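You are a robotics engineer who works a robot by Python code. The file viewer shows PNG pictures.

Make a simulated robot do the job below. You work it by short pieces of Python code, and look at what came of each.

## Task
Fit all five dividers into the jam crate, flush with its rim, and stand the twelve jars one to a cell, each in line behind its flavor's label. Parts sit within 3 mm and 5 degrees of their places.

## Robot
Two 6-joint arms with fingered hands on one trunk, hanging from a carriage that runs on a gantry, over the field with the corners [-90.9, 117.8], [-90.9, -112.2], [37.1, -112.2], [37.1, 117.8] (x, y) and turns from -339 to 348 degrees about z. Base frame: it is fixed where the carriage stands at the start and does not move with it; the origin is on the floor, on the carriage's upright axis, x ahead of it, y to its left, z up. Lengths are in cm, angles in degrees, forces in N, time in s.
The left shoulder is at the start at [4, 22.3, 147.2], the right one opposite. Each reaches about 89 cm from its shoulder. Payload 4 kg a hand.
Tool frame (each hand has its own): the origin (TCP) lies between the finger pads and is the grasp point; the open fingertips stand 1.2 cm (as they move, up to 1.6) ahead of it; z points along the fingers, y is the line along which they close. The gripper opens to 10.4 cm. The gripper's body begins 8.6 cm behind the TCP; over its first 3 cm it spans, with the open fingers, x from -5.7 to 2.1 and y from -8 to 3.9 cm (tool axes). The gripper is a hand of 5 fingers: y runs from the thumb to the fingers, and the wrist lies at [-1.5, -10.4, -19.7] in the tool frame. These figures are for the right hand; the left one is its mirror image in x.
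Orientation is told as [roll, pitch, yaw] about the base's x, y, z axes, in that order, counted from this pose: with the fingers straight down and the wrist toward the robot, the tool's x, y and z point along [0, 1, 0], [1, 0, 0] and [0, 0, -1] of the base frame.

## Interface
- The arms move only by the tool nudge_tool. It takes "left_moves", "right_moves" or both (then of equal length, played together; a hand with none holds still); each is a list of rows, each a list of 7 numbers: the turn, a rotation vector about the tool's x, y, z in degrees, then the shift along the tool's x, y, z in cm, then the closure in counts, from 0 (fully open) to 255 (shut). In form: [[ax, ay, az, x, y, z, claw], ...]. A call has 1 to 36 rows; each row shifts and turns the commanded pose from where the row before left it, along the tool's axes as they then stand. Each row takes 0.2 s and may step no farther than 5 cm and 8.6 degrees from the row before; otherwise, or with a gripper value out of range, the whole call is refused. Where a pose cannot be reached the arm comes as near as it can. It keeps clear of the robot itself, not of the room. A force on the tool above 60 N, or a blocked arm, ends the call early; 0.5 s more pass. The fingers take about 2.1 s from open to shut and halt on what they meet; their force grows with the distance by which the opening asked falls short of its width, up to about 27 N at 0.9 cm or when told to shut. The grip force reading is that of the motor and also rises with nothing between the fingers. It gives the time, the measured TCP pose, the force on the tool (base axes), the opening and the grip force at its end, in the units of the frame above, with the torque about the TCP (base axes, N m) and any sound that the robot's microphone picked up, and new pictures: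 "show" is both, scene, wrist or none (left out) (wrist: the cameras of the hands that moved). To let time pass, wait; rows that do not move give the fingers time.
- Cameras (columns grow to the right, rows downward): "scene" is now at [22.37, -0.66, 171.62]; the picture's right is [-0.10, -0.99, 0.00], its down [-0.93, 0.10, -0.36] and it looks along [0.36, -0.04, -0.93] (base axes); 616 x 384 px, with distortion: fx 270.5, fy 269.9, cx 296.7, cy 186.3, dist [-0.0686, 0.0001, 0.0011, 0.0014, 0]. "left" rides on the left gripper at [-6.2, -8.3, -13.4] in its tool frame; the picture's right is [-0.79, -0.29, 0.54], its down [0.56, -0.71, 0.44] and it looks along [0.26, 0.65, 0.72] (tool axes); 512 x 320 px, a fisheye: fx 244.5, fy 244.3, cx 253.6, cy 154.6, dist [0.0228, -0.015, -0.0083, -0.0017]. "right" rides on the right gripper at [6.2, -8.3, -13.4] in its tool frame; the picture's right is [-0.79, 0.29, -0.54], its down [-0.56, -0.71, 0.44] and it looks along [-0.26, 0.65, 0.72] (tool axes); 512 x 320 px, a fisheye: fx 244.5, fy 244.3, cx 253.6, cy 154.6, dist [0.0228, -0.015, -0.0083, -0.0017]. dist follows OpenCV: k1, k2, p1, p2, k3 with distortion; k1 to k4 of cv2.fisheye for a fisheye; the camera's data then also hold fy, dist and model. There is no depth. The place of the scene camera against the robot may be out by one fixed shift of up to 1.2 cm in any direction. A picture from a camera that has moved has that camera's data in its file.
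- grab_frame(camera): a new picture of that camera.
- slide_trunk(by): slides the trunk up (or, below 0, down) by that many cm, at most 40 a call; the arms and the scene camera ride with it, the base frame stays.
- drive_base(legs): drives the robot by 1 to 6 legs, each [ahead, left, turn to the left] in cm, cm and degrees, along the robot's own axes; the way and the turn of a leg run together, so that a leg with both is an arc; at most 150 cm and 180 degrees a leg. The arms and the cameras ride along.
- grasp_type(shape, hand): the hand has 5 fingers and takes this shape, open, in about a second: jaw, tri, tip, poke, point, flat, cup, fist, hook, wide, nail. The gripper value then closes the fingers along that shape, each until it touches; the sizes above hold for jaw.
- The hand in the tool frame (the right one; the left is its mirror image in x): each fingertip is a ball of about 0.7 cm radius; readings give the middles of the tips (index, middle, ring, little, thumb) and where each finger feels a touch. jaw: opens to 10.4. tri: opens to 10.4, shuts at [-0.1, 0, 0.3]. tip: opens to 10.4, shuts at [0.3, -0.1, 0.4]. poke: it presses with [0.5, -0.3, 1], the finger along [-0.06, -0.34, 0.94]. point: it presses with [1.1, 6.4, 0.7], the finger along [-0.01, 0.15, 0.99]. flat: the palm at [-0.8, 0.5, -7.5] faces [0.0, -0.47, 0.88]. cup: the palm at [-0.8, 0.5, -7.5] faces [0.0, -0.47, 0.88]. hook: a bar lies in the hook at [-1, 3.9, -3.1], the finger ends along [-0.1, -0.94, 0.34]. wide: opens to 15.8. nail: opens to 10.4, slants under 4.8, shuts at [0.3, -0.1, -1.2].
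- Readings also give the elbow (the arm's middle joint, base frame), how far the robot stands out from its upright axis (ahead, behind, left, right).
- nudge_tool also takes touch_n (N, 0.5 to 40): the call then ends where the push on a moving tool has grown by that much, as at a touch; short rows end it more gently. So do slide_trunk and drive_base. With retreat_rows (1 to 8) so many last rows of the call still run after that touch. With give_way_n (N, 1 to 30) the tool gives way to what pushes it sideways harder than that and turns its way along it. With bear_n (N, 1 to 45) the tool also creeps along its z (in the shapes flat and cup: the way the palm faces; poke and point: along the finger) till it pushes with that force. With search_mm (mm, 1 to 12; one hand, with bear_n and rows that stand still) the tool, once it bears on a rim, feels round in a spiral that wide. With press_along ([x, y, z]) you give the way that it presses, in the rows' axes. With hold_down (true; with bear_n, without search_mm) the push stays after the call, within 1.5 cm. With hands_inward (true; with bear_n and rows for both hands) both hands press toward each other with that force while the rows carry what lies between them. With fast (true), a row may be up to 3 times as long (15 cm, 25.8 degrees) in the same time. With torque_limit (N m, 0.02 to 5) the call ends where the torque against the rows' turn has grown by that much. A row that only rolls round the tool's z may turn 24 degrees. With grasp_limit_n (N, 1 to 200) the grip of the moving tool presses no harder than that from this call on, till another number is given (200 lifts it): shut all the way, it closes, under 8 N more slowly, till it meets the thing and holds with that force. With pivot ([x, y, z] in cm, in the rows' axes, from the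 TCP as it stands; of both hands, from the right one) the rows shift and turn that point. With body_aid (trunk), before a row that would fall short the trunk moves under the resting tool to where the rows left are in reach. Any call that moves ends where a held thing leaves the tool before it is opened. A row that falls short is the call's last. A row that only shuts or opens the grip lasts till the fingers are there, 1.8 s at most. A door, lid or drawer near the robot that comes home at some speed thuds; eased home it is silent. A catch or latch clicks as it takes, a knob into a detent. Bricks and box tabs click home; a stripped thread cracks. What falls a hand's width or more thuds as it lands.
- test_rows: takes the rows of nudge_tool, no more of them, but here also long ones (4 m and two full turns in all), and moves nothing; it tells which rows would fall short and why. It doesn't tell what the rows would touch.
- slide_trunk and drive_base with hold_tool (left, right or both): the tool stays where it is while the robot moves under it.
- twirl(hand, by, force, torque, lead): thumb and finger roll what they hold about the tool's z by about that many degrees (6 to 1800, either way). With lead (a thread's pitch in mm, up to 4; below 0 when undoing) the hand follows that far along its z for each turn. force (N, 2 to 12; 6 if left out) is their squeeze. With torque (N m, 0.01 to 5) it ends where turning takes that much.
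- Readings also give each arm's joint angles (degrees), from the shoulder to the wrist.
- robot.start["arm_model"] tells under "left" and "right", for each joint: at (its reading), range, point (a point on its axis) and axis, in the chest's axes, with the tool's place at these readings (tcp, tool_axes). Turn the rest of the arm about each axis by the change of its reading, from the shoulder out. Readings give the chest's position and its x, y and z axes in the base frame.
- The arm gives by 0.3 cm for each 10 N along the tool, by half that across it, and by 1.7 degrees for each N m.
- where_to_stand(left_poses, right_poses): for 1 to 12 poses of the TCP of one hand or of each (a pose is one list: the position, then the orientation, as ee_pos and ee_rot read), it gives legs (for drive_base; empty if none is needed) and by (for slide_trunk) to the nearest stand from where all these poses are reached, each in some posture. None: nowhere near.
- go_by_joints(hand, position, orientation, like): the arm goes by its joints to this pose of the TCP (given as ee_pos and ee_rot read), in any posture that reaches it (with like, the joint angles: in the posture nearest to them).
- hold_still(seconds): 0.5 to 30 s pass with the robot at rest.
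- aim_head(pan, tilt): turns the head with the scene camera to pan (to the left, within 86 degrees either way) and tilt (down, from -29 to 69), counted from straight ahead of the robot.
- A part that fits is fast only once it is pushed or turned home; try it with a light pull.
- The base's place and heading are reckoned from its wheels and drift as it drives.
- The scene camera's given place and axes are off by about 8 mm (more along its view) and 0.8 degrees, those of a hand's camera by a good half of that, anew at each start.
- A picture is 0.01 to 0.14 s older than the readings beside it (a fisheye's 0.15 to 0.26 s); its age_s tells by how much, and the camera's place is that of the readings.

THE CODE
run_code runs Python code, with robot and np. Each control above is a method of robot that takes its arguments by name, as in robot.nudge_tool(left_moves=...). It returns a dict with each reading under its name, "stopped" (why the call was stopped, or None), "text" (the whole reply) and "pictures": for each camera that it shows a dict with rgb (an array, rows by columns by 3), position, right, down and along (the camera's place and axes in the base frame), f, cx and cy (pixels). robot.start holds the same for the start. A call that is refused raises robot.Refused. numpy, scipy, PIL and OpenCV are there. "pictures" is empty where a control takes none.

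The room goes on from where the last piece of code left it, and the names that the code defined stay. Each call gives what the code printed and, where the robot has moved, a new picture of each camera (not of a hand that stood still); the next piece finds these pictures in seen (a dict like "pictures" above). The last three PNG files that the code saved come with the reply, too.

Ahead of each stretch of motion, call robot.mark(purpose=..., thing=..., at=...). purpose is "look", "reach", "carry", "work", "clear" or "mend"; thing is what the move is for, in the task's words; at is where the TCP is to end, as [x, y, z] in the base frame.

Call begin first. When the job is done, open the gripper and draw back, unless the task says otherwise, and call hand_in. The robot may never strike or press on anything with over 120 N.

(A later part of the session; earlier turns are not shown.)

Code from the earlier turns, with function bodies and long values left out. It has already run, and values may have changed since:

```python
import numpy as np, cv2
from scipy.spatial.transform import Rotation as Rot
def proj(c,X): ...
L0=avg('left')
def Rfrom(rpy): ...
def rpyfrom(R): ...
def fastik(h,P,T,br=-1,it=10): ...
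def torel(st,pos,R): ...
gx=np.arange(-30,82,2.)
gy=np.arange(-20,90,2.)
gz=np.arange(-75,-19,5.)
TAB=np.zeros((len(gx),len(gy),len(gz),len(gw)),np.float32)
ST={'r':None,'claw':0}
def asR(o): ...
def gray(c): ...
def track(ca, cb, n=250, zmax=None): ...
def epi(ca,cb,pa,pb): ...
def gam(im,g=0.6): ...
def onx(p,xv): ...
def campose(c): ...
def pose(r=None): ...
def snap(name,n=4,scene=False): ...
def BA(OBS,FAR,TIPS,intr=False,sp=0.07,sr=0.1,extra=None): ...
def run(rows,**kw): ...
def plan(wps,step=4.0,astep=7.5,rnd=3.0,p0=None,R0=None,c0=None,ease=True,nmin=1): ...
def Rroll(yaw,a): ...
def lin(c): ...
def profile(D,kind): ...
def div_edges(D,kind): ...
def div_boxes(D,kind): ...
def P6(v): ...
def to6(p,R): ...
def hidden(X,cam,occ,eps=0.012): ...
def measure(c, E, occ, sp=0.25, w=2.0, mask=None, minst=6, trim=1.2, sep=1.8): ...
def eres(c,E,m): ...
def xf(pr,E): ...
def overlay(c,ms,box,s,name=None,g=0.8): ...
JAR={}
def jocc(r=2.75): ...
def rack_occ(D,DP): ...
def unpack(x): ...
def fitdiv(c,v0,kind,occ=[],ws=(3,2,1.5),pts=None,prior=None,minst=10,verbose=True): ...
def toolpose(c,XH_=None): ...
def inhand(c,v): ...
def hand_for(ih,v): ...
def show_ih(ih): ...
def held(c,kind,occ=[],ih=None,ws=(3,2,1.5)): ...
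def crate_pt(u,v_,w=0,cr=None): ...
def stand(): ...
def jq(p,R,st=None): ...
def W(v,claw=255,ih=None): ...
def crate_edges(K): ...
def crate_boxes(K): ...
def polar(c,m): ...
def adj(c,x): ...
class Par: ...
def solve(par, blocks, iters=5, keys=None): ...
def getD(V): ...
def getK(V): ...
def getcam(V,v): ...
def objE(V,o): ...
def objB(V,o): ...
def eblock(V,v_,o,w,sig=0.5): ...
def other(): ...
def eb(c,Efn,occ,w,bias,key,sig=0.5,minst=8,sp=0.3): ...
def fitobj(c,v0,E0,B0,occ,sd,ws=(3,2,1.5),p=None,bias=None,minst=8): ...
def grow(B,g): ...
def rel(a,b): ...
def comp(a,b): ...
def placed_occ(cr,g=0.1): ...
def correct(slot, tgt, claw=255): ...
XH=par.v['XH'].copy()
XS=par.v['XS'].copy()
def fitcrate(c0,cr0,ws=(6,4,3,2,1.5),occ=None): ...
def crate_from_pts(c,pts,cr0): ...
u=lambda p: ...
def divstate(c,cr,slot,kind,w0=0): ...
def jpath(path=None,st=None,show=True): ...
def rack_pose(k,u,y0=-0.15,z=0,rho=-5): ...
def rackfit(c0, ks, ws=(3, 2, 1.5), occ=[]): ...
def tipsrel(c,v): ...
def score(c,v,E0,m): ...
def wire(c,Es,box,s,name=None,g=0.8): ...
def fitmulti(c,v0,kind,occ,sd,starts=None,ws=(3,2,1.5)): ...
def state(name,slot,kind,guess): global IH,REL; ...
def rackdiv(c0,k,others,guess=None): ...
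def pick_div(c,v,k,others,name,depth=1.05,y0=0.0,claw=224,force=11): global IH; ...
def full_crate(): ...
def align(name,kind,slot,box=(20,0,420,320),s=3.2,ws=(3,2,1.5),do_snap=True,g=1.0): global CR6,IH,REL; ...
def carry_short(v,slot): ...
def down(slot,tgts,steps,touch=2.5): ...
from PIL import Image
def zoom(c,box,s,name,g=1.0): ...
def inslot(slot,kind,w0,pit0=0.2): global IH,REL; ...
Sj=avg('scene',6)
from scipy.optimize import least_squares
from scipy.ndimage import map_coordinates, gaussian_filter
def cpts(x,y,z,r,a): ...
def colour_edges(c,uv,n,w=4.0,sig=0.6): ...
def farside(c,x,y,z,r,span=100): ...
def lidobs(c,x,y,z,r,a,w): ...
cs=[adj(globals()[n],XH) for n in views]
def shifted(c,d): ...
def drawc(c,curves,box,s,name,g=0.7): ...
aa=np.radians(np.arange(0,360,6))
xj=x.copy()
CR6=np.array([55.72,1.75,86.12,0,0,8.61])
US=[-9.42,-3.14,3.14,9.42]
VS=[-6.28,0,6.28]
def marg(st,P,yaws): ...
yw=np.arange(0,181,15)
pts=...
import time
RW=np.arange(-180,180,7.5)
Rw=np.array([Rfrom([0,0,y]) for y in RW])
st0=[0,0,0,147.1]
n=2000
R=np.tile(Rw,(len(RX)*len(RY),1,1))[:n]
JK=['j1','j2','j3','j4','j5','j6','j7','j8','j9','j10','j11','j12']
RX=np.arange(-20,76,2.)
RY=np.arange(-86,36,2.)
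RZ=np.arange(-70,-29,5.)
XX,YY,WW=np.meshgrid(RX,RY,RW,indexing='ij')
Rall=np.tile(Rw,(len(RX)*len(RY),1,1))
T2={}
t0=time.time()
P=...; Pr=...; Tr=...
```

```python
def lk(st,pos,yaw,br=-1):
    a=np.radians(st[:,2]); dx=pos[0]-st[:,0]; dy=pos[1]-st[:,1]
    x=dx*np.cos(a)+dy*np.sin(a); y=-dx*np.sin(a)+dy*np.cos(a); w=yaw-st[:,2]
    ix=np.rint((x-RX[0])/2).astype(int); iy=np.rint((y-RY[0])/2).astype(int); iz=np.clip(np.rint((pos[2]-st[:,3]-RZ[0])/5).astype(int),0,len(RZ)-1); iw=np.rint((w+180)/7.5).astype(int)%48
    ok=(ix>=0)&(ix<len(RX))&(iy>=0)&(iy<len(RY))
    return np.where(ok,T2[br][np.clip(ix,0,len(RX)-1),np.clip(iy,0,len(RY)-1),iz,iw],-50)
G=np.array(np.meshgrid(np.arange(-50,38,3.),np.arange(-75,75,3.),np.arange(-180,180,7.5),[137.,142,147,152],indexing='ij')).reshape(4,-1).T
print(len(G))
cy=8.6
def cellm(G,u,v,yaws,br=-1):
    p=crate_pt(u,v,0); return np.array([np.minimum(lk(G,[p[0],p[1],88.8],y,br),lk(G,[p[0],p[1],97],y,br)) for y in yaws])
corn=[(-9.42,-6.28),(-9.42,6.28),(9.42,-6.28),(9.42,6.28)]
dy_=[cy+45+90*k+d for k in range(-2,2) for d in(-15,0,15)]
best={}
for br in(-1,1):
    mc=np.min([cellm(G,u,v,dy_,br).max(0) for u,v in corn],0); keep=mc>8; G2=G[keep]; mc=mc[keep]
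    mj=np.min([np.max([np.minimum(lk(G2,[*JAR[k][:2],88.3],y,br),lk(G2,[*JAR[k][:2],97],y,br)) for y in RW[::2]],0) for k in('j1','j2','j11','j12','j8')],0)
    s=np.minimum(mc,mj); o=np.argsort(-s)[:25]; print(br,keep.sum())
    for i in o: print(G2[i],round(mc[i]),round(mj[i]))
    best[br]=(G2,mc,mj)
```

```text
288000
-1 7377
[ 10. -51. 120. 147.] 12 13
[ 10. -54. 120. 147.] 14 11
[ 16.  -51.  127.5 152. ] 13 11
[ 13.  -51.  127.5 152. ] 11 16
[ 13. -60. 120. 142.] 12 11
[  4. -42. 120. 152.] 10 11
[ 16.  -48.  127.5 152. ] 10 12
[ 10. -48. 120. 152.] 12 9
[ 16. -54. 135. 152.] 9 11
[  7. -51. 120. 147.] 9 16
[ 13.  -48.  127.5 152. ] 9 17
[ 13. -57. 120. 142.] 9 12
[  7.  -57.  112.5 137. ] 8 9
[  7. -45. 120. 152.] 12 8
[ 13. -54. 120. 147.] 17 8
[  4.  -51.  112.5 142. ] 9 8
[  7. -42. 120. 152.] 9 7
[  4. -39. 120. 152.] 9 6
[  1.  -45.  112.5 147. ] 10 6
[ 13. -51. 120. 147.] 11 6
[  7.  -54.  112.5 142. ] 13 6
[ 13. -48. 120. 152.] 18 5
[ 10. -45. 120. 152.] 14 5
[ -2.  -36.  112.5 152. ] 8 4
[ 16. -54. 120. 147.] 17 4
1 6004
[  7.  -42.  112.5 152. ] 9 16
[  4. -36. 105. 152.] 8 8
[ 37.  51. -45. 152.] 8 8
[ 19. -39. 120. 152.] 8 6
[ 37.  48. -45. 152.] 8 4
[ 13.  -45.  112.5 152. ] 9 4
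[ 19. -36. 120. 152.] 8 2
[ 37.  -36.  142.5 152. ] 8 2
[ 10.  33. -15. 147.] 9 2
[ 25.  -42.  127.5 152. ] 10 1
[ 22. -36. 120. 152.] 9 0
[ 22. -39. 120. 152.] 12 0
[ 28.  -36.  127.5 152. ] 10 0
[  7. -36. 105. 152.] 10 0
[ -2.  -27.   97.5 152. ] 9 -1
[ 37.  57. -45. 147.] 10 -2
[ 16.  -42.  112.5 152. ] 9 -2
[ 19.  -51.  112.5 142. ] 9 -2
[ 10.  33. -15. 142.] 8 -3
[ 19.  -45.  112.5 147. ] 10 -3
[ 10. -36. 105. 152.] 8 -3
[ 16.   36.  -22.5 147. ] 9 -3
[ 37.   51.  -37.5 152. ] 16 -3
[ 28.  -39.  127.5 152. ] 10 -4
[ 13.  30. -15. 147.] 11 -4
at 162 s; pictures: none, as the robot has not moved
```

```python
def marg2(st,P,yaws,br=-1):
    P=np.array(P,float); n=len(P); PP=np.repeat(P,len(yaws),0); R=np.tile(np.array([Rfrom([0,0,y]) for y in yaws]),(n,1,1))
    Pr,Tr=torel(np.tile(st,(len(PP),1)),PP,R); Q,m=fastik('right',Pr,Tr,br=br,it=25)
    m=np.minimum(m,(Q[:,1]+12)*1.5); m=np.where(np.hypot(Pr[:,0],Pr[:,1])>27,m,-45)
    return np.nan_to_num(m,nan=-50).reshape(n,-1),Q.reshape(n,len(yaws),-1)
yw=np.arange(-96.4,210,15)
def table(st,br=-1,jk=('j2','j1','j6','j8','j10','j9','j12','j11'),cells=None):
    cells=cells or [(u,v) for u in(-9.42,3.14,9.42) for v in VS]
    pts=[list(JAR[k][:2]) for k in jk]+[list(crate_pt(u,v,0)[:2]) for u,v in cells]; nm=list(jk)+['%+d,%+d'%c_ for c_ in cells]
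    print(np.round(st,1),br); print('       '+''.join('%5d'%round(y) for y in yw))
    m=np.minimum(marg2(st,[p+[88.5] for p in pts],yw,br)[0],marg2(st,[p+[97] for p in pts],yw,br)[0])
    for n_,mm in zip(nm,m): print('%-7s'%n_+''.join('%5d'%round(x) if x>-20 else '    .' for x in mm))
table([10,-52,120,147]); table([13,-51,127.5,152]); table(stand()); table(stand(),1)
```

```text
24
j1         .    .    .   -7   -5   -1    5   12   19   27   35   43   40   35   32   28   24   24   26   29   22
j6       -14  -17  -17  -15  -11   -6    1    6    5    5    6    9   15   21   28   31   32   34   38   31   21
j8       -10  -12  -13  -11   -8   -4   -1   -4   -6   -6   -6   -5   -1    4   11   19   25   31   34   26   17
j10        .    .    .    .    .    .   -9  -11  -13  -15  -15  -15  -13   -9   -4    2   10   16   21   23   17
j9         .    .    .    .    .    .    .    .   -9   -4   -3   -2    0    4    8   14   20   24   27   26    .
j12        .    .    .    .    .    .    .    .    .    .    .    .    .  -18  -15  -10   -3    3    7   11   12
j11        .    .    .    .    .    .    .    .    .    .    .   -9   -8   -6   -2    3    8   13   17    .    .
-9,-6      9    2   -6   -6   -1    2    9   18   25   17    5    .    .    .    .    .    .    .    .    .   -5
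-9,+0     -2   -7   -7   -6   -4    1    8   16   26   27   19   10    .    .    .    .    .    .   -3    4   10
-9,+6      .    .    .   -3    0    4   10   18   27   32   27   21   15   10    5   -1    1    6   12    .    .
+3,-6      .   -5   -3    5   12    8    1    .    .    .    .    .    .    .    .    .    .   -6    .    .    .
+3,+0      .    .    .    7   12   18   19   14    7    .    .    .    .    .    .  -14   -3    .    .    .    .
+3,+6      .    .    .    .    .    6   23   25   20   15   10    6    5   -3   -3    .    .    .    .    .    .
+9,-6      .    .    .   13   10    4    .    .    .    .    .    .    .    .    .  -13    .    .    .    .    .
+9,+0      .    .    .    .    .   19   15    9    3    .    .    .    .    .   -6    .    .    .    .    .    .
+9,+6      .    .    .    .    .    .    .   16   17   13    9    7    3    .    .    .    .    .    .    .    .
[ 13.  -51.  127.5 152. ] -1
         -96  -81  -66  -51  -36  -21   -6    9   24   39   54   69   84   99  114  129  144  159  174  189  204
j2         1   -6   -9  -10   -8   -3    3   11   20   29   37   37   34   25   19   18   18   20   17   19   23
j1         .    .    .    .   -1    3    8   15   22   31   40   42   33   25   21   22   25   22   23   25   20
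j6        -5   -9  -10  -10   -7   -3    3   11   10   10   11   14   19   23   29   31   35   37   41   44   33
j8        -2    .    .    .   -4    0    5    2    1    0    0    2    5   10   16   22   28   34   38   37   28
j10        .    .    .    .    .    .    .   -5   -6   -7   -8   -7   -5   -2    3    9   15   21   25   28   27
j9         .    .    .    .    .    .    .    .    .   -6    4    5    7   10   15   20   25   29   32   19    .
j12        .    .    .    .    .    .    .    .    .    .  -13  -13  -12  -10   -7   -2    4    9   14   18   19
j11        .    .    .    .    .    .    .    .    .    .    .    .    0    2    5   10   15   20   13    .    .
-9,-6     15    5   -6   -3    0   10   16   23   22   16   10    5   -1   -5    .   -8   -7   -7   -6   -3    1
-9,+0      3   -6   -1   -3    5    9   14   22   32   27   20   14    9    3   -1   -4  -14   -2    2    6   10
-9,+6      .    .    .    3    6   10   15   23   32   33   30   26   17    8    0   -3    3    7   11    .    .
+3,-6      .   -1   -8   -2    5   11   14    8    2   -3   -7  -11  -12  -11   -7   -2  -10    .    .    .    .
+3,+0      .    .    .    3   18   21   20   18   16   10    5    1    .    .   -1  -14    .    .    .    .    .
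+3,+6      .    .    .    .    .   -1   20   24   21   19   16   10   -1    .    3    .    .    .    .    .    .
+9,-6      .    .    .    9   13   11   10    3   -2   -6   -8    .  -13   -7    2    .    .    .    .    .    .
+9,+0      .    .    .    .    .   15   17   14   13    8    5    .    .    1    .    .    .    .    .    .    .
+9,+6      .    .    .    .    .    .    .   10   18   16   12    3    .    .    .    .    .    .    .    .    .
[ -5.3 -35.7 100.4 147.2] -1
         -96  -81  -66  -51  -36  -21   -6    9   24   39   54   69   84   99  114  129  144  159  174  189  204
j2       -17    .  -19  -15   -8    0    9   19   28   26   24   23   23   19   17   10    2    4   10   16   22
j1       -16  -17  -15  -10   -5    2   10   19   27   36   33   31   31   30   26   21   19   21   25   27   14
j6         .    .  -20  -13   -5   -6   -9  -11  -11  -10   -6    0    9   18   17   17   18   21   24   25   12
j8         .    .  -17  -12  -17    .    .    .    .    .    .    .  -19   -9    2   14   18   20   23   14    4
j10      -19  -18    .    .    .    .    .    .    .    .    .    .    .    .    .  -15   -6    2    7    9    0
j9       -15  -14  -12  -15  -18    .    .    .    .    .    .    .    .  -20  -12   -3    5   11   14   11    3
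j12        .    .    .    .    .    .    .    .    .    .    .    .    .    .    .    .    .    .  -16  -13  -12
j11      -12  -16  -19    .    .    .    .    .    .    .    .    .    .    .    .    .  -15   -9   -5   -2   -2
-9,-6     -3   -1   -3    4    9   16   23   16    5    .    .    .    .    .    .    .    .    .    .   -3    2
-9,+0     -5   -6   -5   -2    3   11   20   30   24   16    4    .    .    .    .    .    .   -3    4   10   15
-9,+6      .   -7   -5   -2    3   10   18   27   34   28   22   15   10    4   -3   -1    5   11   16    .    .
+3,-6      .    5   12   18   15   10    3    .    .    .    .    .    .    .  -15    .    .    .    .    .    .
+3,+0      .    .    .   13   19   24   20   14    8    1   -6    .    .   -8   -2    .    .    .    .    .    .
+3,+6      .    .    .    .    1   20   30   26   21   17   13   10    6    4    .    .    .    .    .    .    .
+9,-6      .    .    .    0   17   12    6   -1    .    .    .    .  -14    .    .    .    .    .    .    .    .
+9,+0      .    .    .    .    .   15   19   15   10    7    6   -2   -1    .    .    .    .    .    .    .    .
+9,+6      .    .    .    .    .    .    0   15   21   17   14   11    .    .    .    .    .    .    .    .    .
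[ -5.3 -35.7 100.4 147.2] 1
         -96  -81  -66  -51  -36  -21   -6    9   24   39   54   69   84   99  114  129  144  159  174  189  204
j2        -6  -10  -12  -12  -16  -12  -15  -16  -14  -11  -14  -12   -5   -2   -4    7   11   14   17   21   24
j1        -8  -11  -12  -15  -16  -12  -11  -13  -16  -12  -14   -5   10   -1   14   18   21   23   26   24   17
j6       -15    .    .    .  -18  -10   -1    8   17   10    0  -10  -15    0   -1   11   32   33   36   33   21
j8       -18    .    .    .  -15   -5   -8  -10   -9   -3    7    3  -11   -9   -6   12   32   38   39   28   17
j10      -18    .    .  -19  -13    .    .    .    .    .    .  -12    1  -13   -4    9   20   28   32   23   14
j9       -12  -16  -17  -17  -12   -8  -13  -16  -17  -15   -9    0   -2  -16   -2   12   22   29   32   23   14
j12      -15  -18  -19  -17    .    .    .    .    .    .    .    .    .  -14  -16   -3    7   15   18   18   13
j11       -8  -15  -13  -13  -12  -18    .    .    .    .    .    .  -13   -7  -13   -1   10   18   21   21   15
-9,-6     11   11   12   12    9    4    0   -7    .    .    .    .    .    .    .    .    .   -2    5    8   11
-9,+0      3    3    4    4    1   -2   -4   -4   -5   -8    .    .    .    .    .    .    6   10    8    0   -5
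-9,+6      .    0   -3   -6   -8   -9  -10   -9   -6   -3    1   -4   -5    3    9   12   14    1    .    .    .
+3,-6      .    .   12    9    5   -1   -8    .    .    .    .    .    .    .    1    .    .    .    .    .    .
+3,+0      .    .    .   -1    2    3    5    0   -6    .    .    .    .    7    .    .    .    .    .    .    .
+3,+6      .    .    .    .  -13   -7   -4    0    6    4    2    0   11    .    .    .    .    .    .    .    .
+9,-6      .    .    .    .    7    3   -3   -9    .    .    .    .   -6    .    .    .    .    .    .    .    .
+9,+0      .    .    .    .    .    0    6    3    0   -2   -8    3    .    .    .    .    .    .    .    .    .
+9,+6      .    .    .    .    .    .   -7    3   10    7   -3    .    .    .    .    .    .    .    .    .    .
at 162 s; pictures: none, as the robot has not moved
```

```python
ZL=88.52; RL=2.35
def fitlid(c,xy,z=ZL,r=RL,ws=(2.5,1.5,1.2),span=115,freer=True):
    x=np.r_[xy[:2],r]
    for w in ws:
        a,uv,n=lidobs(c,x[0],x[1],z,x[2],farside(c,x[0],x[1],z,r,span),w)
        if len(a)<10: return None
        f=lambda x: np.r_[((proj(c,cpts(x[0],x[1],z,x[2],a))-uv)*n).sum(1),(x[2]-r)/(0.05 if freer else 0.002)]
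        s=least_squares(f,x,loss='soft_l1',f_scale=0.3); x=s.x
    return np.r_[x,np.median(abs(s.fun)),len(a)]
cS=adj(Sj,XS); JS={}
for k in JK:
    JS[k]=fitlid(cS,JAR[k][:2]+[-0.1,-0.15]); print(k,JS[k].round(2))
for n_,ks in(('B1',('j1','j2','j3','j4')),('B2',('j2',)),('A2',('j9','j7','j5','j11')),('A1',('j9','j7'))):
    for k in ks:
        o=fitlid(adj(globals()[n_],XH),JS[k],ws=(4,3,2),span=100); print(n_,k,None if o is None else o.round(2))
drawc(cS,[(cpts(*JS[k][:2],ZL,JS[k][2],aa),(0,0,255)) for k in JK],(295,205,455,285),9,'a.png',1.0)
cr,m,c=fitcrate(Sr4a,CR6,ws=(2,1.5))
```

```text
j1 [31.32  7.71  2.34  0.22 41.  ]
j2 [31.02 -0.05  2.32  0.19 41.  ]
j3 [24.18  7.9   2.31  0.13 41.  ]
j4 [23.82  0.1   2.3   0.2  41.  ]
j5 [16.88  8.12  2.26  0.21 41.  ]
j6 [16.67  0.37  2.28  0.14 41.  ]
j7 [ 9.71  8.39  2.22  0.16 41.  ]
j8 [ 9.49  0.64  2.31  0.18 41.  ]
j9 [ 2.55  8.67  2.25  0.12 41.  ]
j10 [ 2.3   0.9   2.26  0.1  41.  ]
j11 [-4.65  8.91  2.28  0.14 41.  ]
j12 [-4.91  1.12  2.22  0.14 41.  ]
B1 j1 [31.33  7.28  2.36  0.15 41.  ]
B1 j2 [31.13 -0.52  2.38  0.21 41.  ]
B1 j3 [24.11  7.49  2.36  0.2  41.  ]
B1 j4 [23.85 -0.32  2.32  0.13 31.  ]
B2 j2 [30.94 -0.14  2.37  0.16 41.  ]
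A2 j9 [ 2.36  8.48  2.3   0.23 41.  ]
A2 j7 [ 9.61  8.18  2.31  0.38 41.  ]
A2 j5 [16.47  8.    2.58  0.35 32.  ]
A2 j11 [-4.8   8.66  2.35  0.06 27.  ]
A1 j9 [ 2.44  8.47  2.32  0.16 41.  ]
A1 j7 [ 9.67  8.2   2.29  0.24 41.  ]
crate [55.82  1.63 86.12  0.    0.    8.54] [ 39.84 365.     0.28]
at 162 s; pictures: a.png
```

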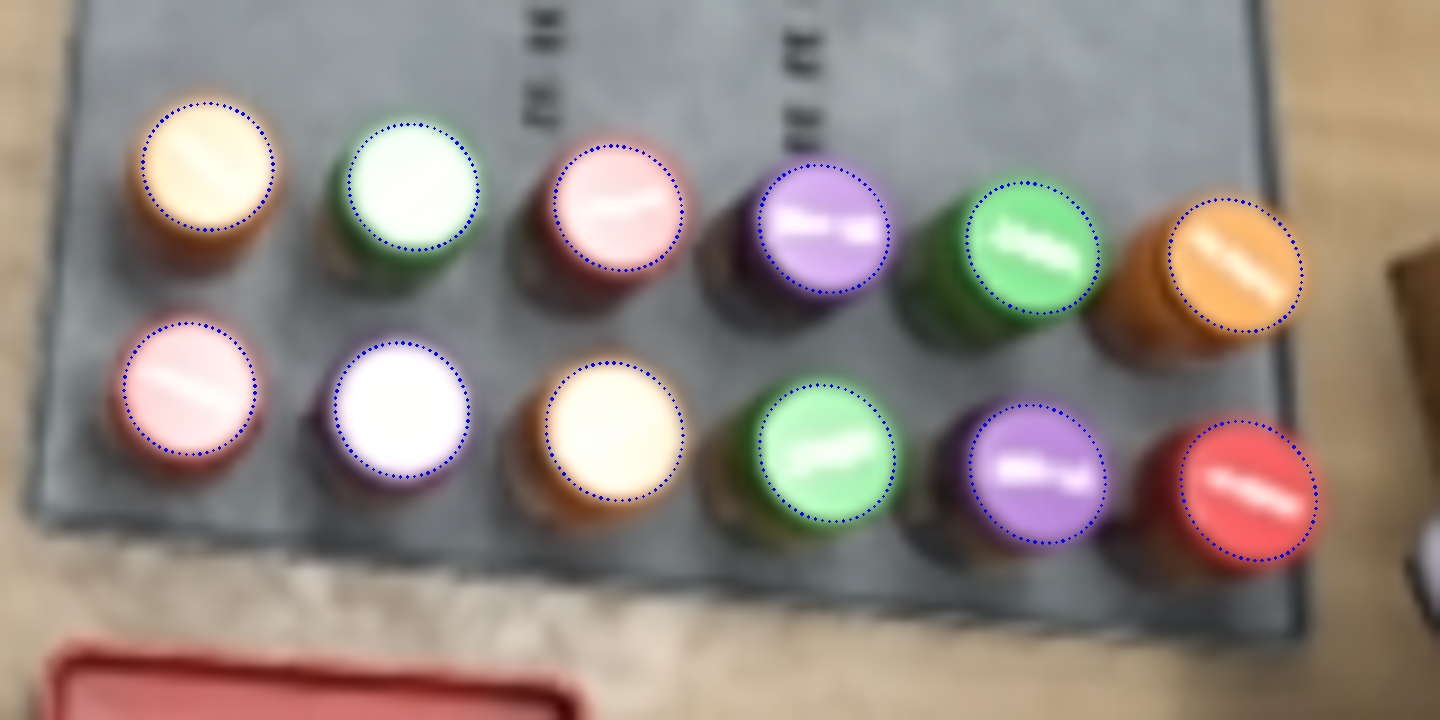

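```python
for k in JK: JAR[k]=np.r_[JS[k][:2]+[-0.08,-0.2],88.58]
JM=dict(R=2.72,rl=2.37,H=8.0,hl=1.28,ch=0.15,hb=0.35,hs=2.1)
def jar_curves(c,p,R,M=None):
    """jar frame: origin lid top centre, z up. returns 3D pts, tangents, labels"""
    M=M or JM; C=(c['position']-p)@R; rho=np.hypot(*C[:2]); f0=np.arctan2(C[1],C[0]); P=[];T=[];L=[]
    def arc(r,z,a,l):
        P.append(np.c_[r*np.cos(a),r*np.sin(a),np.full(len(a),z)]); T.append(np.c_[-np.sin(a),np.cos(a),0*a]); L.extend([l]*len(a))
    if rho>M['R']+0.2:
        d=np.arccos(M['R']/rho); z=np.arange(-M['H']+M['hb']+0.1,-M['hs'],0.2)
        for s,l in((1,0),(-1,1)):
            a=f0+s*d; P.append(np.c_[np.full(len(z),M['R']*np.cos(a)),np.full(len(z),M['R']*np.sin(a)),z]); T.append(np.tile([0,0,1.],(len(z),1))); L.extend([l]*len(z))
        arc(M['R'],-M['H']+M['hb'],f0+np.linspace(-d,d,33)*0.95,2)
    dl=np.arccos(min(M['rl']/rho,1))
    if dl>0.4: arc(M['rl'],-M['hl'],f0+np.linspace(-dl,dl,29)*0.95,3)
    arc(M['rl']-0.02,-M['ch']*0.5,f0+np.pi+np.linspace(-1,1,45)*(np.pi-dl)*0.97,4)
    return np.vstack(P)@R.T+p,np.vstack(T)@R.T,np.array(L)
for i,nm,box in((3,'a.png',(0,60,290,320)),(4,'b.png',(0,60,290,320))):
    cc=shifted(cs[i],xj[6+3*i:9+3*i]); cv=[]
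    for j in range(2):
        P,T,L=jar_curves(cc,np.r_[xj[2*j:2*j+2],88.6],np.eye(3)); cv.append((P,(255,0,255)))
    drawc(cc,cv,box,5,nm,0.55)
```

```text
at 162 s; pictures: a.png, b.png
```

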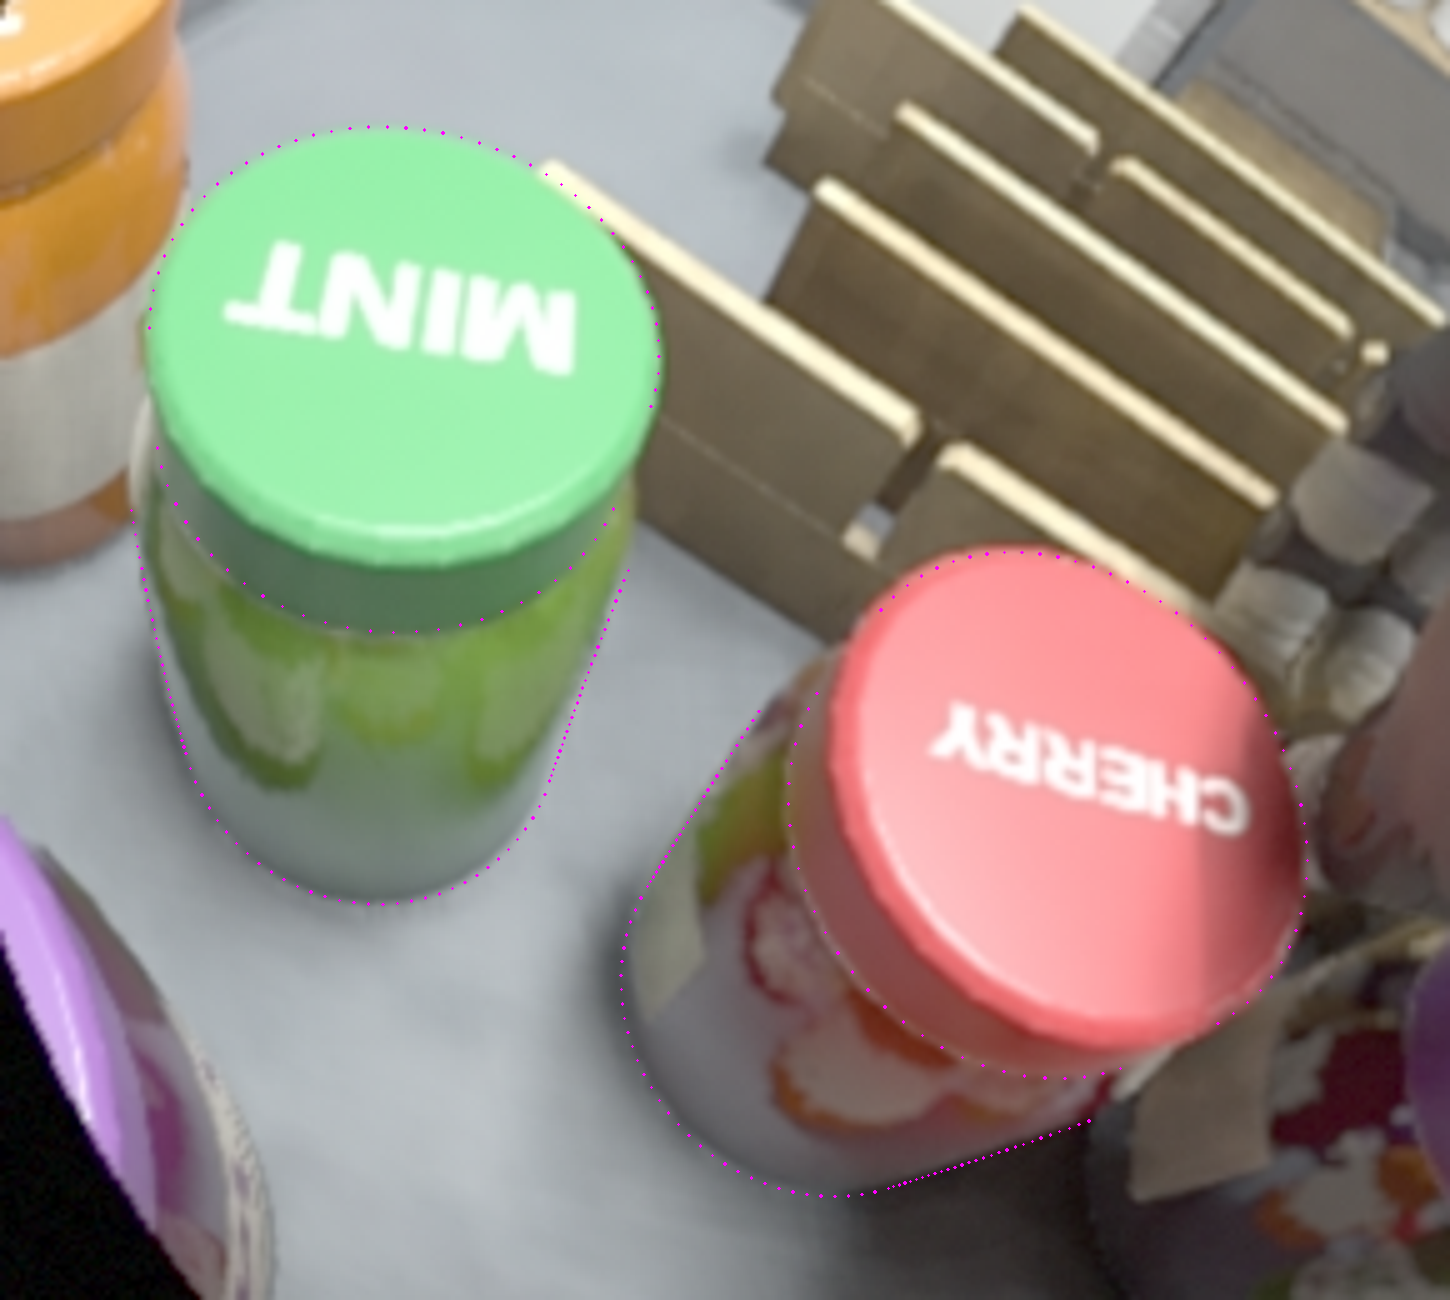

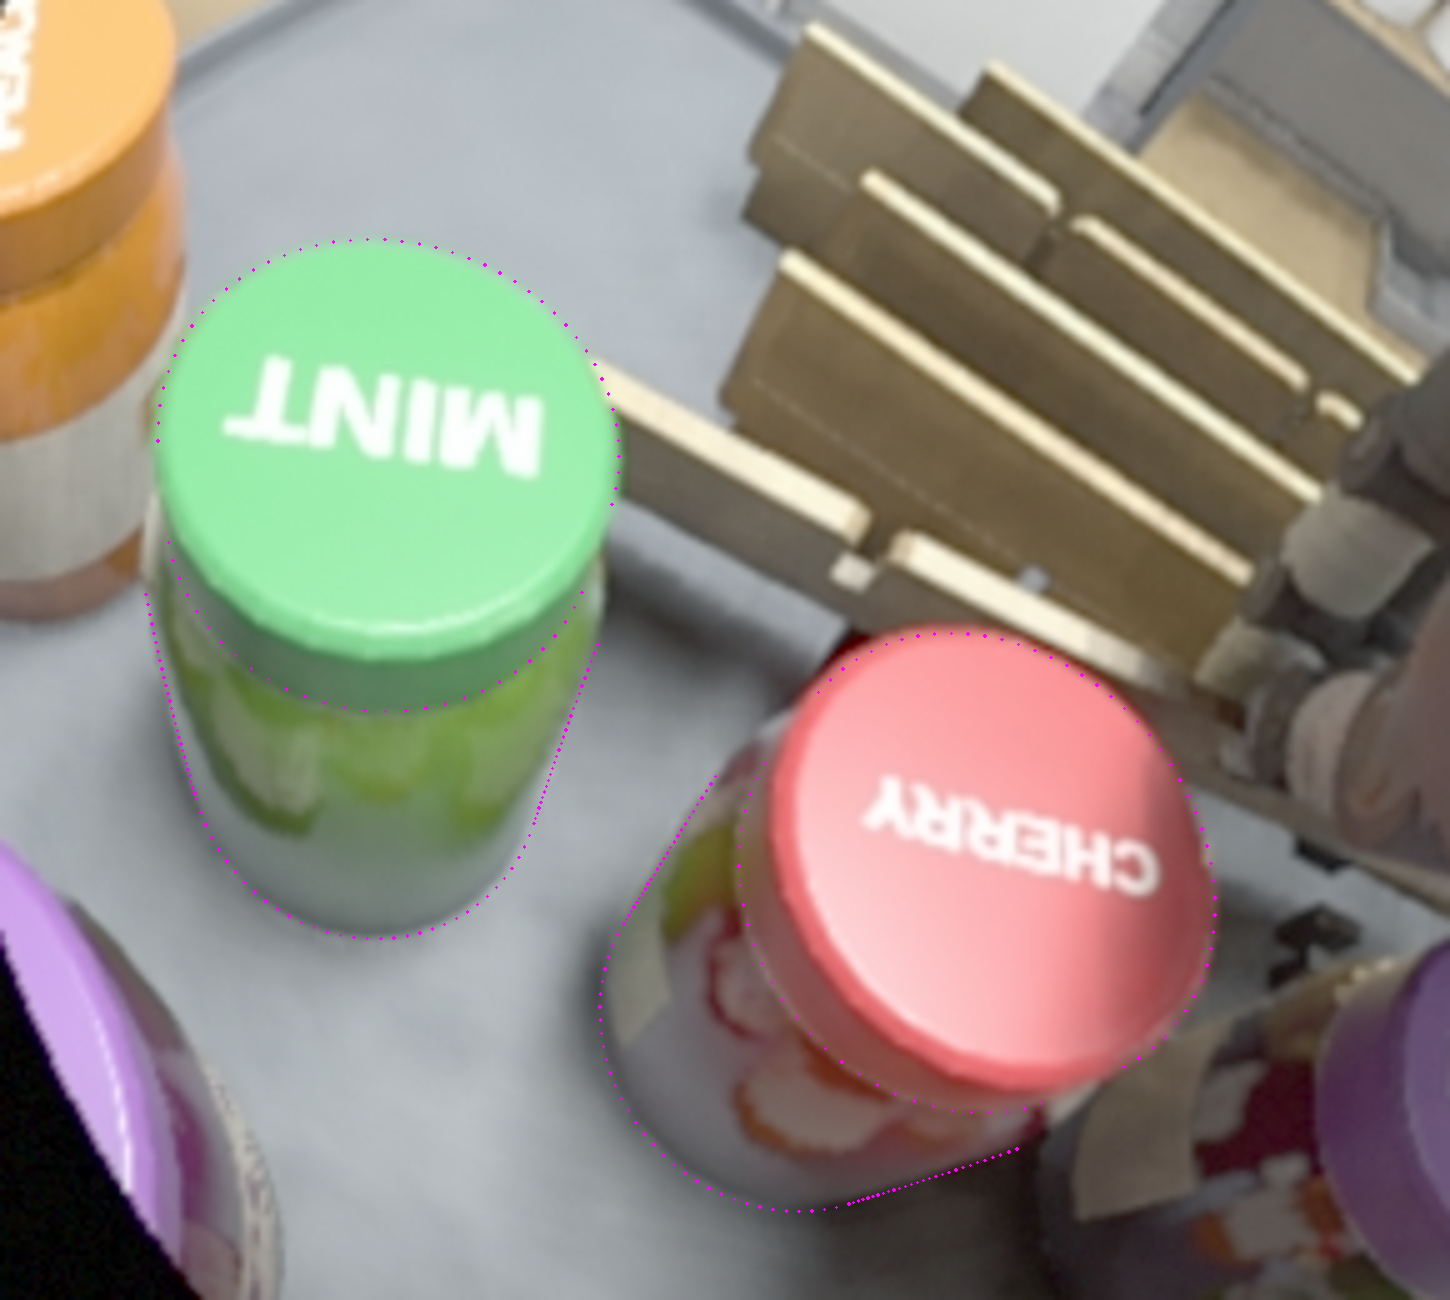

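```python
JM['R']=2.69
cL=L0; 
# rectified view of the +y wall from the first left-hand picture
cr0=np.array([55.8,1.68,86.12,0,0,7.0])
uu,ww=np.meshgrid(np.linspace(15,-15,1200),np.linspace(1.5,-7,340))
Pw=xf(P6(cr0),np.c_[uu.ravel(),np.full(uu.size,10.4),ww.ravel()]); uv=proj(cL,Pw)
im=np.stack([map_coordinates(np.asarray(cL['rgb'],np.float32)[...,k],[uv[:,1],uv[:,0]],order=3) for k in range(3)],-1).reshape(*uu.shape,3)
Image.fromarray((255*(np.clip(im,0,255)/255)**0.6).astype(np.uint8)).save('a.png')
yw=np.arange(-45,181,10)
table(stand(),-1,jk=('j1','j2','j3','j4','j5','j6','j7','j8'),cells=[(u,v) for u in US for v in(0,-6.28)])
```

```text
[ -5.3 -35.7 100.4 147.2] -1
         -45  -35  -25  -15   -5    5   15   25   35   45   55   65   75   85   95  105  115  125  135  145  155  165  175
j1        -8   -4    1    6   11   17   22   28   34   34   32   31   31   30   31   30   25   22   19   19   20   22   25
j2       -12   -7   -2    4   10   17   23   28   26   25   24   23   23   22   20   17   16   11    6    1    2    5   10
j3        -9   -5    0    5   11   15   16   17   19   22   25   28   29   28   27   27   27   28   30   32   33   33   35
j4       -12   -7   -1    6   10    9    9   10   13   16   21   22   20   19   19   19   19   19   20   21   23   24   25
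j5        -9   -4    1    1   -1   -2   -2   -2   -1    0    3    7   12   17   22   26   26   26   27   29   31   34   29
j6       -10   -4   -5   -7   -9  -11  -12  -12  -11   -9   -6   -2    3   10   18   17   17   17   17   18   20   22   24
j7        -8   -8  -11  -13  -15  -16  -17  -18  -18  -17  -16  -14  -11   -6   -1    5   11   18   23   26   29   27   22
j8       -14  -17    .    .    .    .    .    .    .    .    .    .    .  -19  -13   -5    3   11   18   18   20   21   23
-9,+0      0    4    9   14   21   28   28   23   18   12    2    .    .    .    .    .    .    .    .  -10   -4    0    5
-9,-6      6    9   14   20   23   19   12    3    .    .    .    .    .    .    .    .    .    .    .    .    .    .  -10
-3,+0      7   11   17   23   24   21   17   12    6    .    .    .    .    .    .    .    .   -9   -4    0    4    .    .
-3,-6     15   18   16   13    8   -2    .    .    .    .    .    .    .    .    .    .    .    .    .   -9   -5   -1    2
+3,+0     15   19   24   22   19   16   12    7    3   -2   -6    .    .    .    .   -6   -1    .    .    .    .    .    .
+3,-6     17   15   12    8    1    .    .    .    .    .    .    .    .    .    .    .  -15   -4    .    .    .    .    .
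+9,+0      .    .   11   21   19   16   13   10    8    6    5   -1   -2    0    .    .    .    .    .    .    .    .    .
+9,-6     13   16   13   10    6    1    .    .    .    .    .    .    .  -16    .    .    .    .    .    .    .    .    .
at 162 s; pictures: a.png
```

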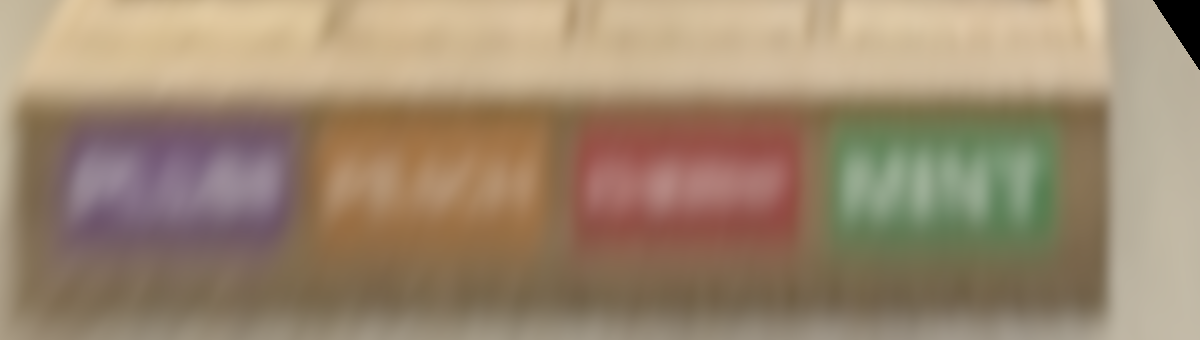

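```python
from scipy.spatial.transform import Slerp
def dense(pts,rnd):
    pts=[np.array(p,float) for p in pts]; rnd=[rnd]*len(pts) if np.isscalar(rnd) else [0]+list(rnd)+[0]; out=[pts[0]]
    for i in range(1,len(pts)-1):
        a,b,c=pts[i-1],pts[i],pts[i+1]; r=rnd[i]; ra,rc=(r,r) if np.isscalar(r) else r
        ra=min(ra,np.linalg.norm(b-out[-1])*0.999); rc=min(rc,np.linalg.norm(c-b)*(0.5 if i<len(pts)-2 else 0.999))
        A=b+(a-b)/np.linalg.norm(a-b)*ra; C=b+(c-b)/np.linalg.norm(c-b)*rc
        out+=[(1-t)**2*A+2*t*(1-t)*b+t*t*C for t in np.linspace(0,1,15)]
    out=np.array(out+[pts[-1]]); s=np.r_[0,np.cumsum(np.linalg.norm(np.diff(out,axis=0),axis=1)+1e-9)]
    S=np.linspace(0,s[-1],max(int(s[-1]/0.5),8)); return np.c_[[np.interp(S,s,out[:,k]) for k in range(3)]].T,S
def yawprof(P,S,y0,y1,hold=(0,0),want=20,st=None):
    idx=np.unique(np.r_[np.linspace(0,len(P)-1,max(int(S[-1]/2.5),4)).round().astype(int)])
    n=max(int(abs(y1-y0)/2.5),1); Y=np.linspace(y0,y1,n+1); m=marg2(st or stand(),P[idx],Y)[0]
    cost=np.maximum(want-m,0)**2*3.0; sp=S[idx]
    cost[(sp<=hold[0])|(np.arange(len(sp))==0),1:]=1e9; cost[(sp>=S[-1]-hold[1])|(np.arange(len(sp))==len(sp)-1),:-1]=1e9
    dY=(Y[:,None]-Y[None,:])**2+np.where(np.arange(n+1)[:,None]<np.arange(n+1)[None,:],1e9,0); A=cost[0]; B=[]
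    for i in range(1,len(idx)):
        M=A[None,:]+dY; B.append(M.argmin(1)); A=M.min(1)+cost[i]
    j=n; J=[j]
    for b in B[::-1]: j=b[j]; J.append(j)
    y=np.interp(S,sp,Y[J[::-1]]); from scipy.ndimage import gaussian_filter1d
    y=gaussian_filter1d(y,3,mode='nearest'); y=y+np.interp(S,[0,S[-1]],[y0-y[0],y1-y[-1]])
    return y
def rows_from(P,Rs,cl,step=4.0,astep=7.5,acc=2.5,slow=None):
    Rs=Rot.from_matrix(Rs); d=np.linalg.norm(np.diff(P,axis=0),axis=1); a=np.degrees((Rs[:-1].inv()*Rs[1:]).magnitude())
    st_=np.full(len(d),step) if slow is None else np.minimum(step,slow)
    cum=np.r_[0,np.cumsum(np.maximum(d/st_,a/astep)+1e-9)]; T=cum[-1]
    a0,a1=(acc,acc) if np.isscalar(acc) else acc
    n=max(int(np.ceil(T+(a0+a1)/2)),1); t=(np.arange(n)+0.5); v=np.minimum(1,np.minimum((t+0.15)/max(a0,1e-3),(n-t+0.15)/max(a1,1e-3)))
    while v.sum()<T: n+=1; t=np.arange(n)+0.5; v=np.minimum(1,np.minimum((t+0.15)/max(a0,1e-3),(n-t+0.15)/max(a1,1e-3)))
    s=np.minimum(np.cumsum(v)/v.sum()*T,T); Pn=np.c_[[np.interp(s,cum,P[:,k]) for k in range(3)]].T; Rn=Slerp(cum,Rs)(s).as_matrix(); cn=np.interp(s,cum,cl)
    p,R=ST['cmd']; rows=[]; ST['path']=list(zip(Pn,Rn))
    for q,Q,c_ in zip(Pn,Rn,cn):
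        rows.append([float(x) for x in np.r_[np.degrees(Rot.from_matrix(R.T@Q).as_rotvec()),R.T@(q-p)]]+[int(round(c_))]); p,R=q,Q
    return rows
def yawof(R): return np.degrees(np.arctan2(R[1,1],R[0,1]))
def sweep(pts,rnd,R1,claw,hold=(0,0),y1=None,want=20,zslow=None,**kw):
    """from the commanded pose through pts to pts[-1],R1. claw: (list of s, list of claw) or a number"""
    p0,R0=ST['cmd']; P,S=dense([p0]+list(pts),rnd); y0=yawof(R0); y1=yawof(R1)
    if y0<-120: y0+=360
    if y1<-120: y1+=360
    y=yawprof(P,S,y0,y1,hold,want); E0=Rfrom([0,0,y0]).T@R0; E1=Rfrom([0,0,y1]).T@R1
    t=np.clip((S-hold[0])/max(S[-1]-hold[0]-hold[1],1e-6),0,1); E=Slerp([0,1],Rot.from_matrix([E0,E1]))(t).as_matrix()
    Rs=np.array([Rfrom([0,0,a])@e for a,e in zip(y,E)])
    cl=np.full(len(S),claw) if np.isscalar(claw) else np.interp(S,[s if s>=0 else S[-1]+s for s in claw[0]],claw[1])
    slow=None
    if zslow is not None: slow=np.minimum(np.interp(S[1:],[0,zslow[0],zslow[0]+6],[zslow[1],zslow[1],5]),np.interp(S[-1]-S[1:],[0,zslow[2],zslow[2]+6],[zslow[3],zslow[3],5]))
    rows=rows_from(P,Rs,cl,slow=slow,**kw); Q,m=jpath(show=False); m=np.minimum(m,(Q[:,1]+12)*1.5)
    print(len(rows),'rows; margins',m.round().astype(int).tolist(),'max dq',abs(np.diff(Q,axis=0)).max(0).round()); ST['m']=m
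    return rows
def tested(rows):
    t=robot.test_rows(right_moves=rows)['text']; print(t[:300]); return t
pc,Rc=ST['cmd']; OPEN=107
ph=np.r_[JAR['j3'][:2],90.7]; Rh=Rroll(55,0)
rows=sweep([pc+[0,0,7.3],ph+[0,0,2.0],ph],[(4,5),(5,1.9)],Rh,([0,2.5,14],[208,208,OPEN]),hold=(2.5,0))
for (p,R),w in zip(ST['path'],rows): print(p.round(1),rpyfrom(R).round(1),w[6])
t=tested(rows)
```

```text
11 rows; margins [45, 42, 38, 41, 42, 42, 41, 38, 30, 26, 25] max dq [4. 5. 9. 4. 3. 7.]
[49.4  0.9 86.4] [-3.1 -3.5 11.2] 208
[49.4  0.9 88.8] [-3.1 -3.4 13.4] 200
[47.8  1.3 92. ] [-2.7 -3.  18.4] 168
[44.4  2.2 92.7] [-2.3 -2.6 23.9] 135
[40.8  3.2 92.7] [-1.9 -2.1 30.3] 107
[37.2  4.2 92.7] [-1.5 -1.7 35.9] 107
[33.7  5.1 92.7] [-1.1 -1.3 40.1] 107
[30.1  6.1 92.7] [-0.7 -0.8 45.9] 107
[26.5  7.  92.5] [-0.4 -0.4 51.3] 107
[24.4  7.6 91.6] [-0.1 -0.1 54.3] 107
[24.1  7.7 90.7] [ 0.  0. 55.] 107
every row is in reach
right fingertips at the last pose, as now bent (base frame): [[24.0, 8.8, 90.4], [25.3, 7.9, 90.4], [26.1, 6.0, 97.4], [27.2, 4.8, 97.9], [23.7, 7.3, 90.5]]
at 162 s; pictures: scene
```

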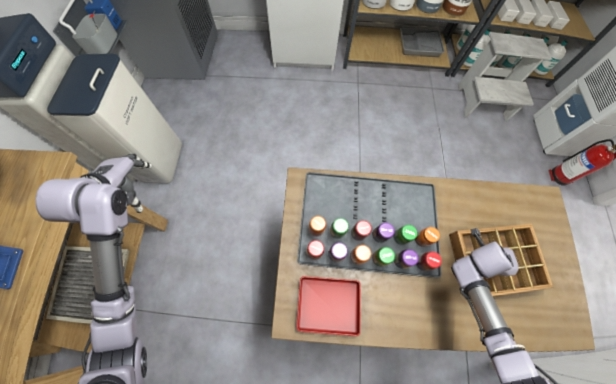

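```python
robot.mark(purpose='clear',thing='short divider',at=[float(a) for a in pc+[0,0,4.0]])
run([[0]*6+[208]]*2)
robot.mark(purpose='reach',thing='mint jar',at=[float(a) for a in np.r_[JAR['j3'][:2],88.3]])
run(rows+[[0]*6+[OPEN]])
c0=snap('J3a',scene=True); c=adj(c0,XH)
P,T,L=jar_curves(c,JAR['j3'],np.eye(3)); drawc(c,[(P,(255,0,255))],(100,80,400,320),4,'a.png',0.7)
zoom(SJ3a,(440,210,570,310),9,'b.png')
```

```text
t 163.9 stop: None pos [49.22, 0.93, 85.43] rot [-2.5, -3.5, 10.2] F [-0.2, 0.7, -0.2] T [-0.01, -0.01, 0.01] w 1.9 g 0.1
    right_mean force: [0.85, -0.18, 0.36]
    right_fingertips: [[0.68, 1.7, 0.43], [-0.94, 1.75, 0.38], [-2.65, -0.7, -5.57], [-4.27, -0.95, -6.19], [0.08, -1.86, 0.33]]
    right_joint angles: [-16.2, 29.3, 0.0, 76.3, -12.8, -66.4, 102.3]
    right joints allow a turn about the tool's z of: [100.0, -70.0]
    cmd [49.39  0.88 85.44] [-3.15 -3.53 10.58]
t 166.6 stop: None pos [24.07, 7.75, 90.95] rot [0.2, -0.3, 54.7] F [-0.2, 0.3, -0.4] T [0.02, -0.01, 0.01] w 5.86 g 0.1
    right_fingertips: [[0.85, 3.72, 0.46], [-1.05, 3.68, 0.36], [-2.6, -0.72, -5.52], [-4.27, -0.95, -6.19], [-0.04, -3.74, 0.22]]
    right_joint angles: [-14.9, 4.9, 0.0, 99.8, -25.3, -60.6, 55.7]
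    right joints allow a turn about the tool's z of: [100.0, -170.0]
    cmd [24.1  7.7 90.7] [ 0.  0. 55.]
J3a cam-based pose [24.13  7.73 90.97] [ 0.26 -0.34 54.88]
at 167 s; pictures: scene, right, a.png, b.png
```

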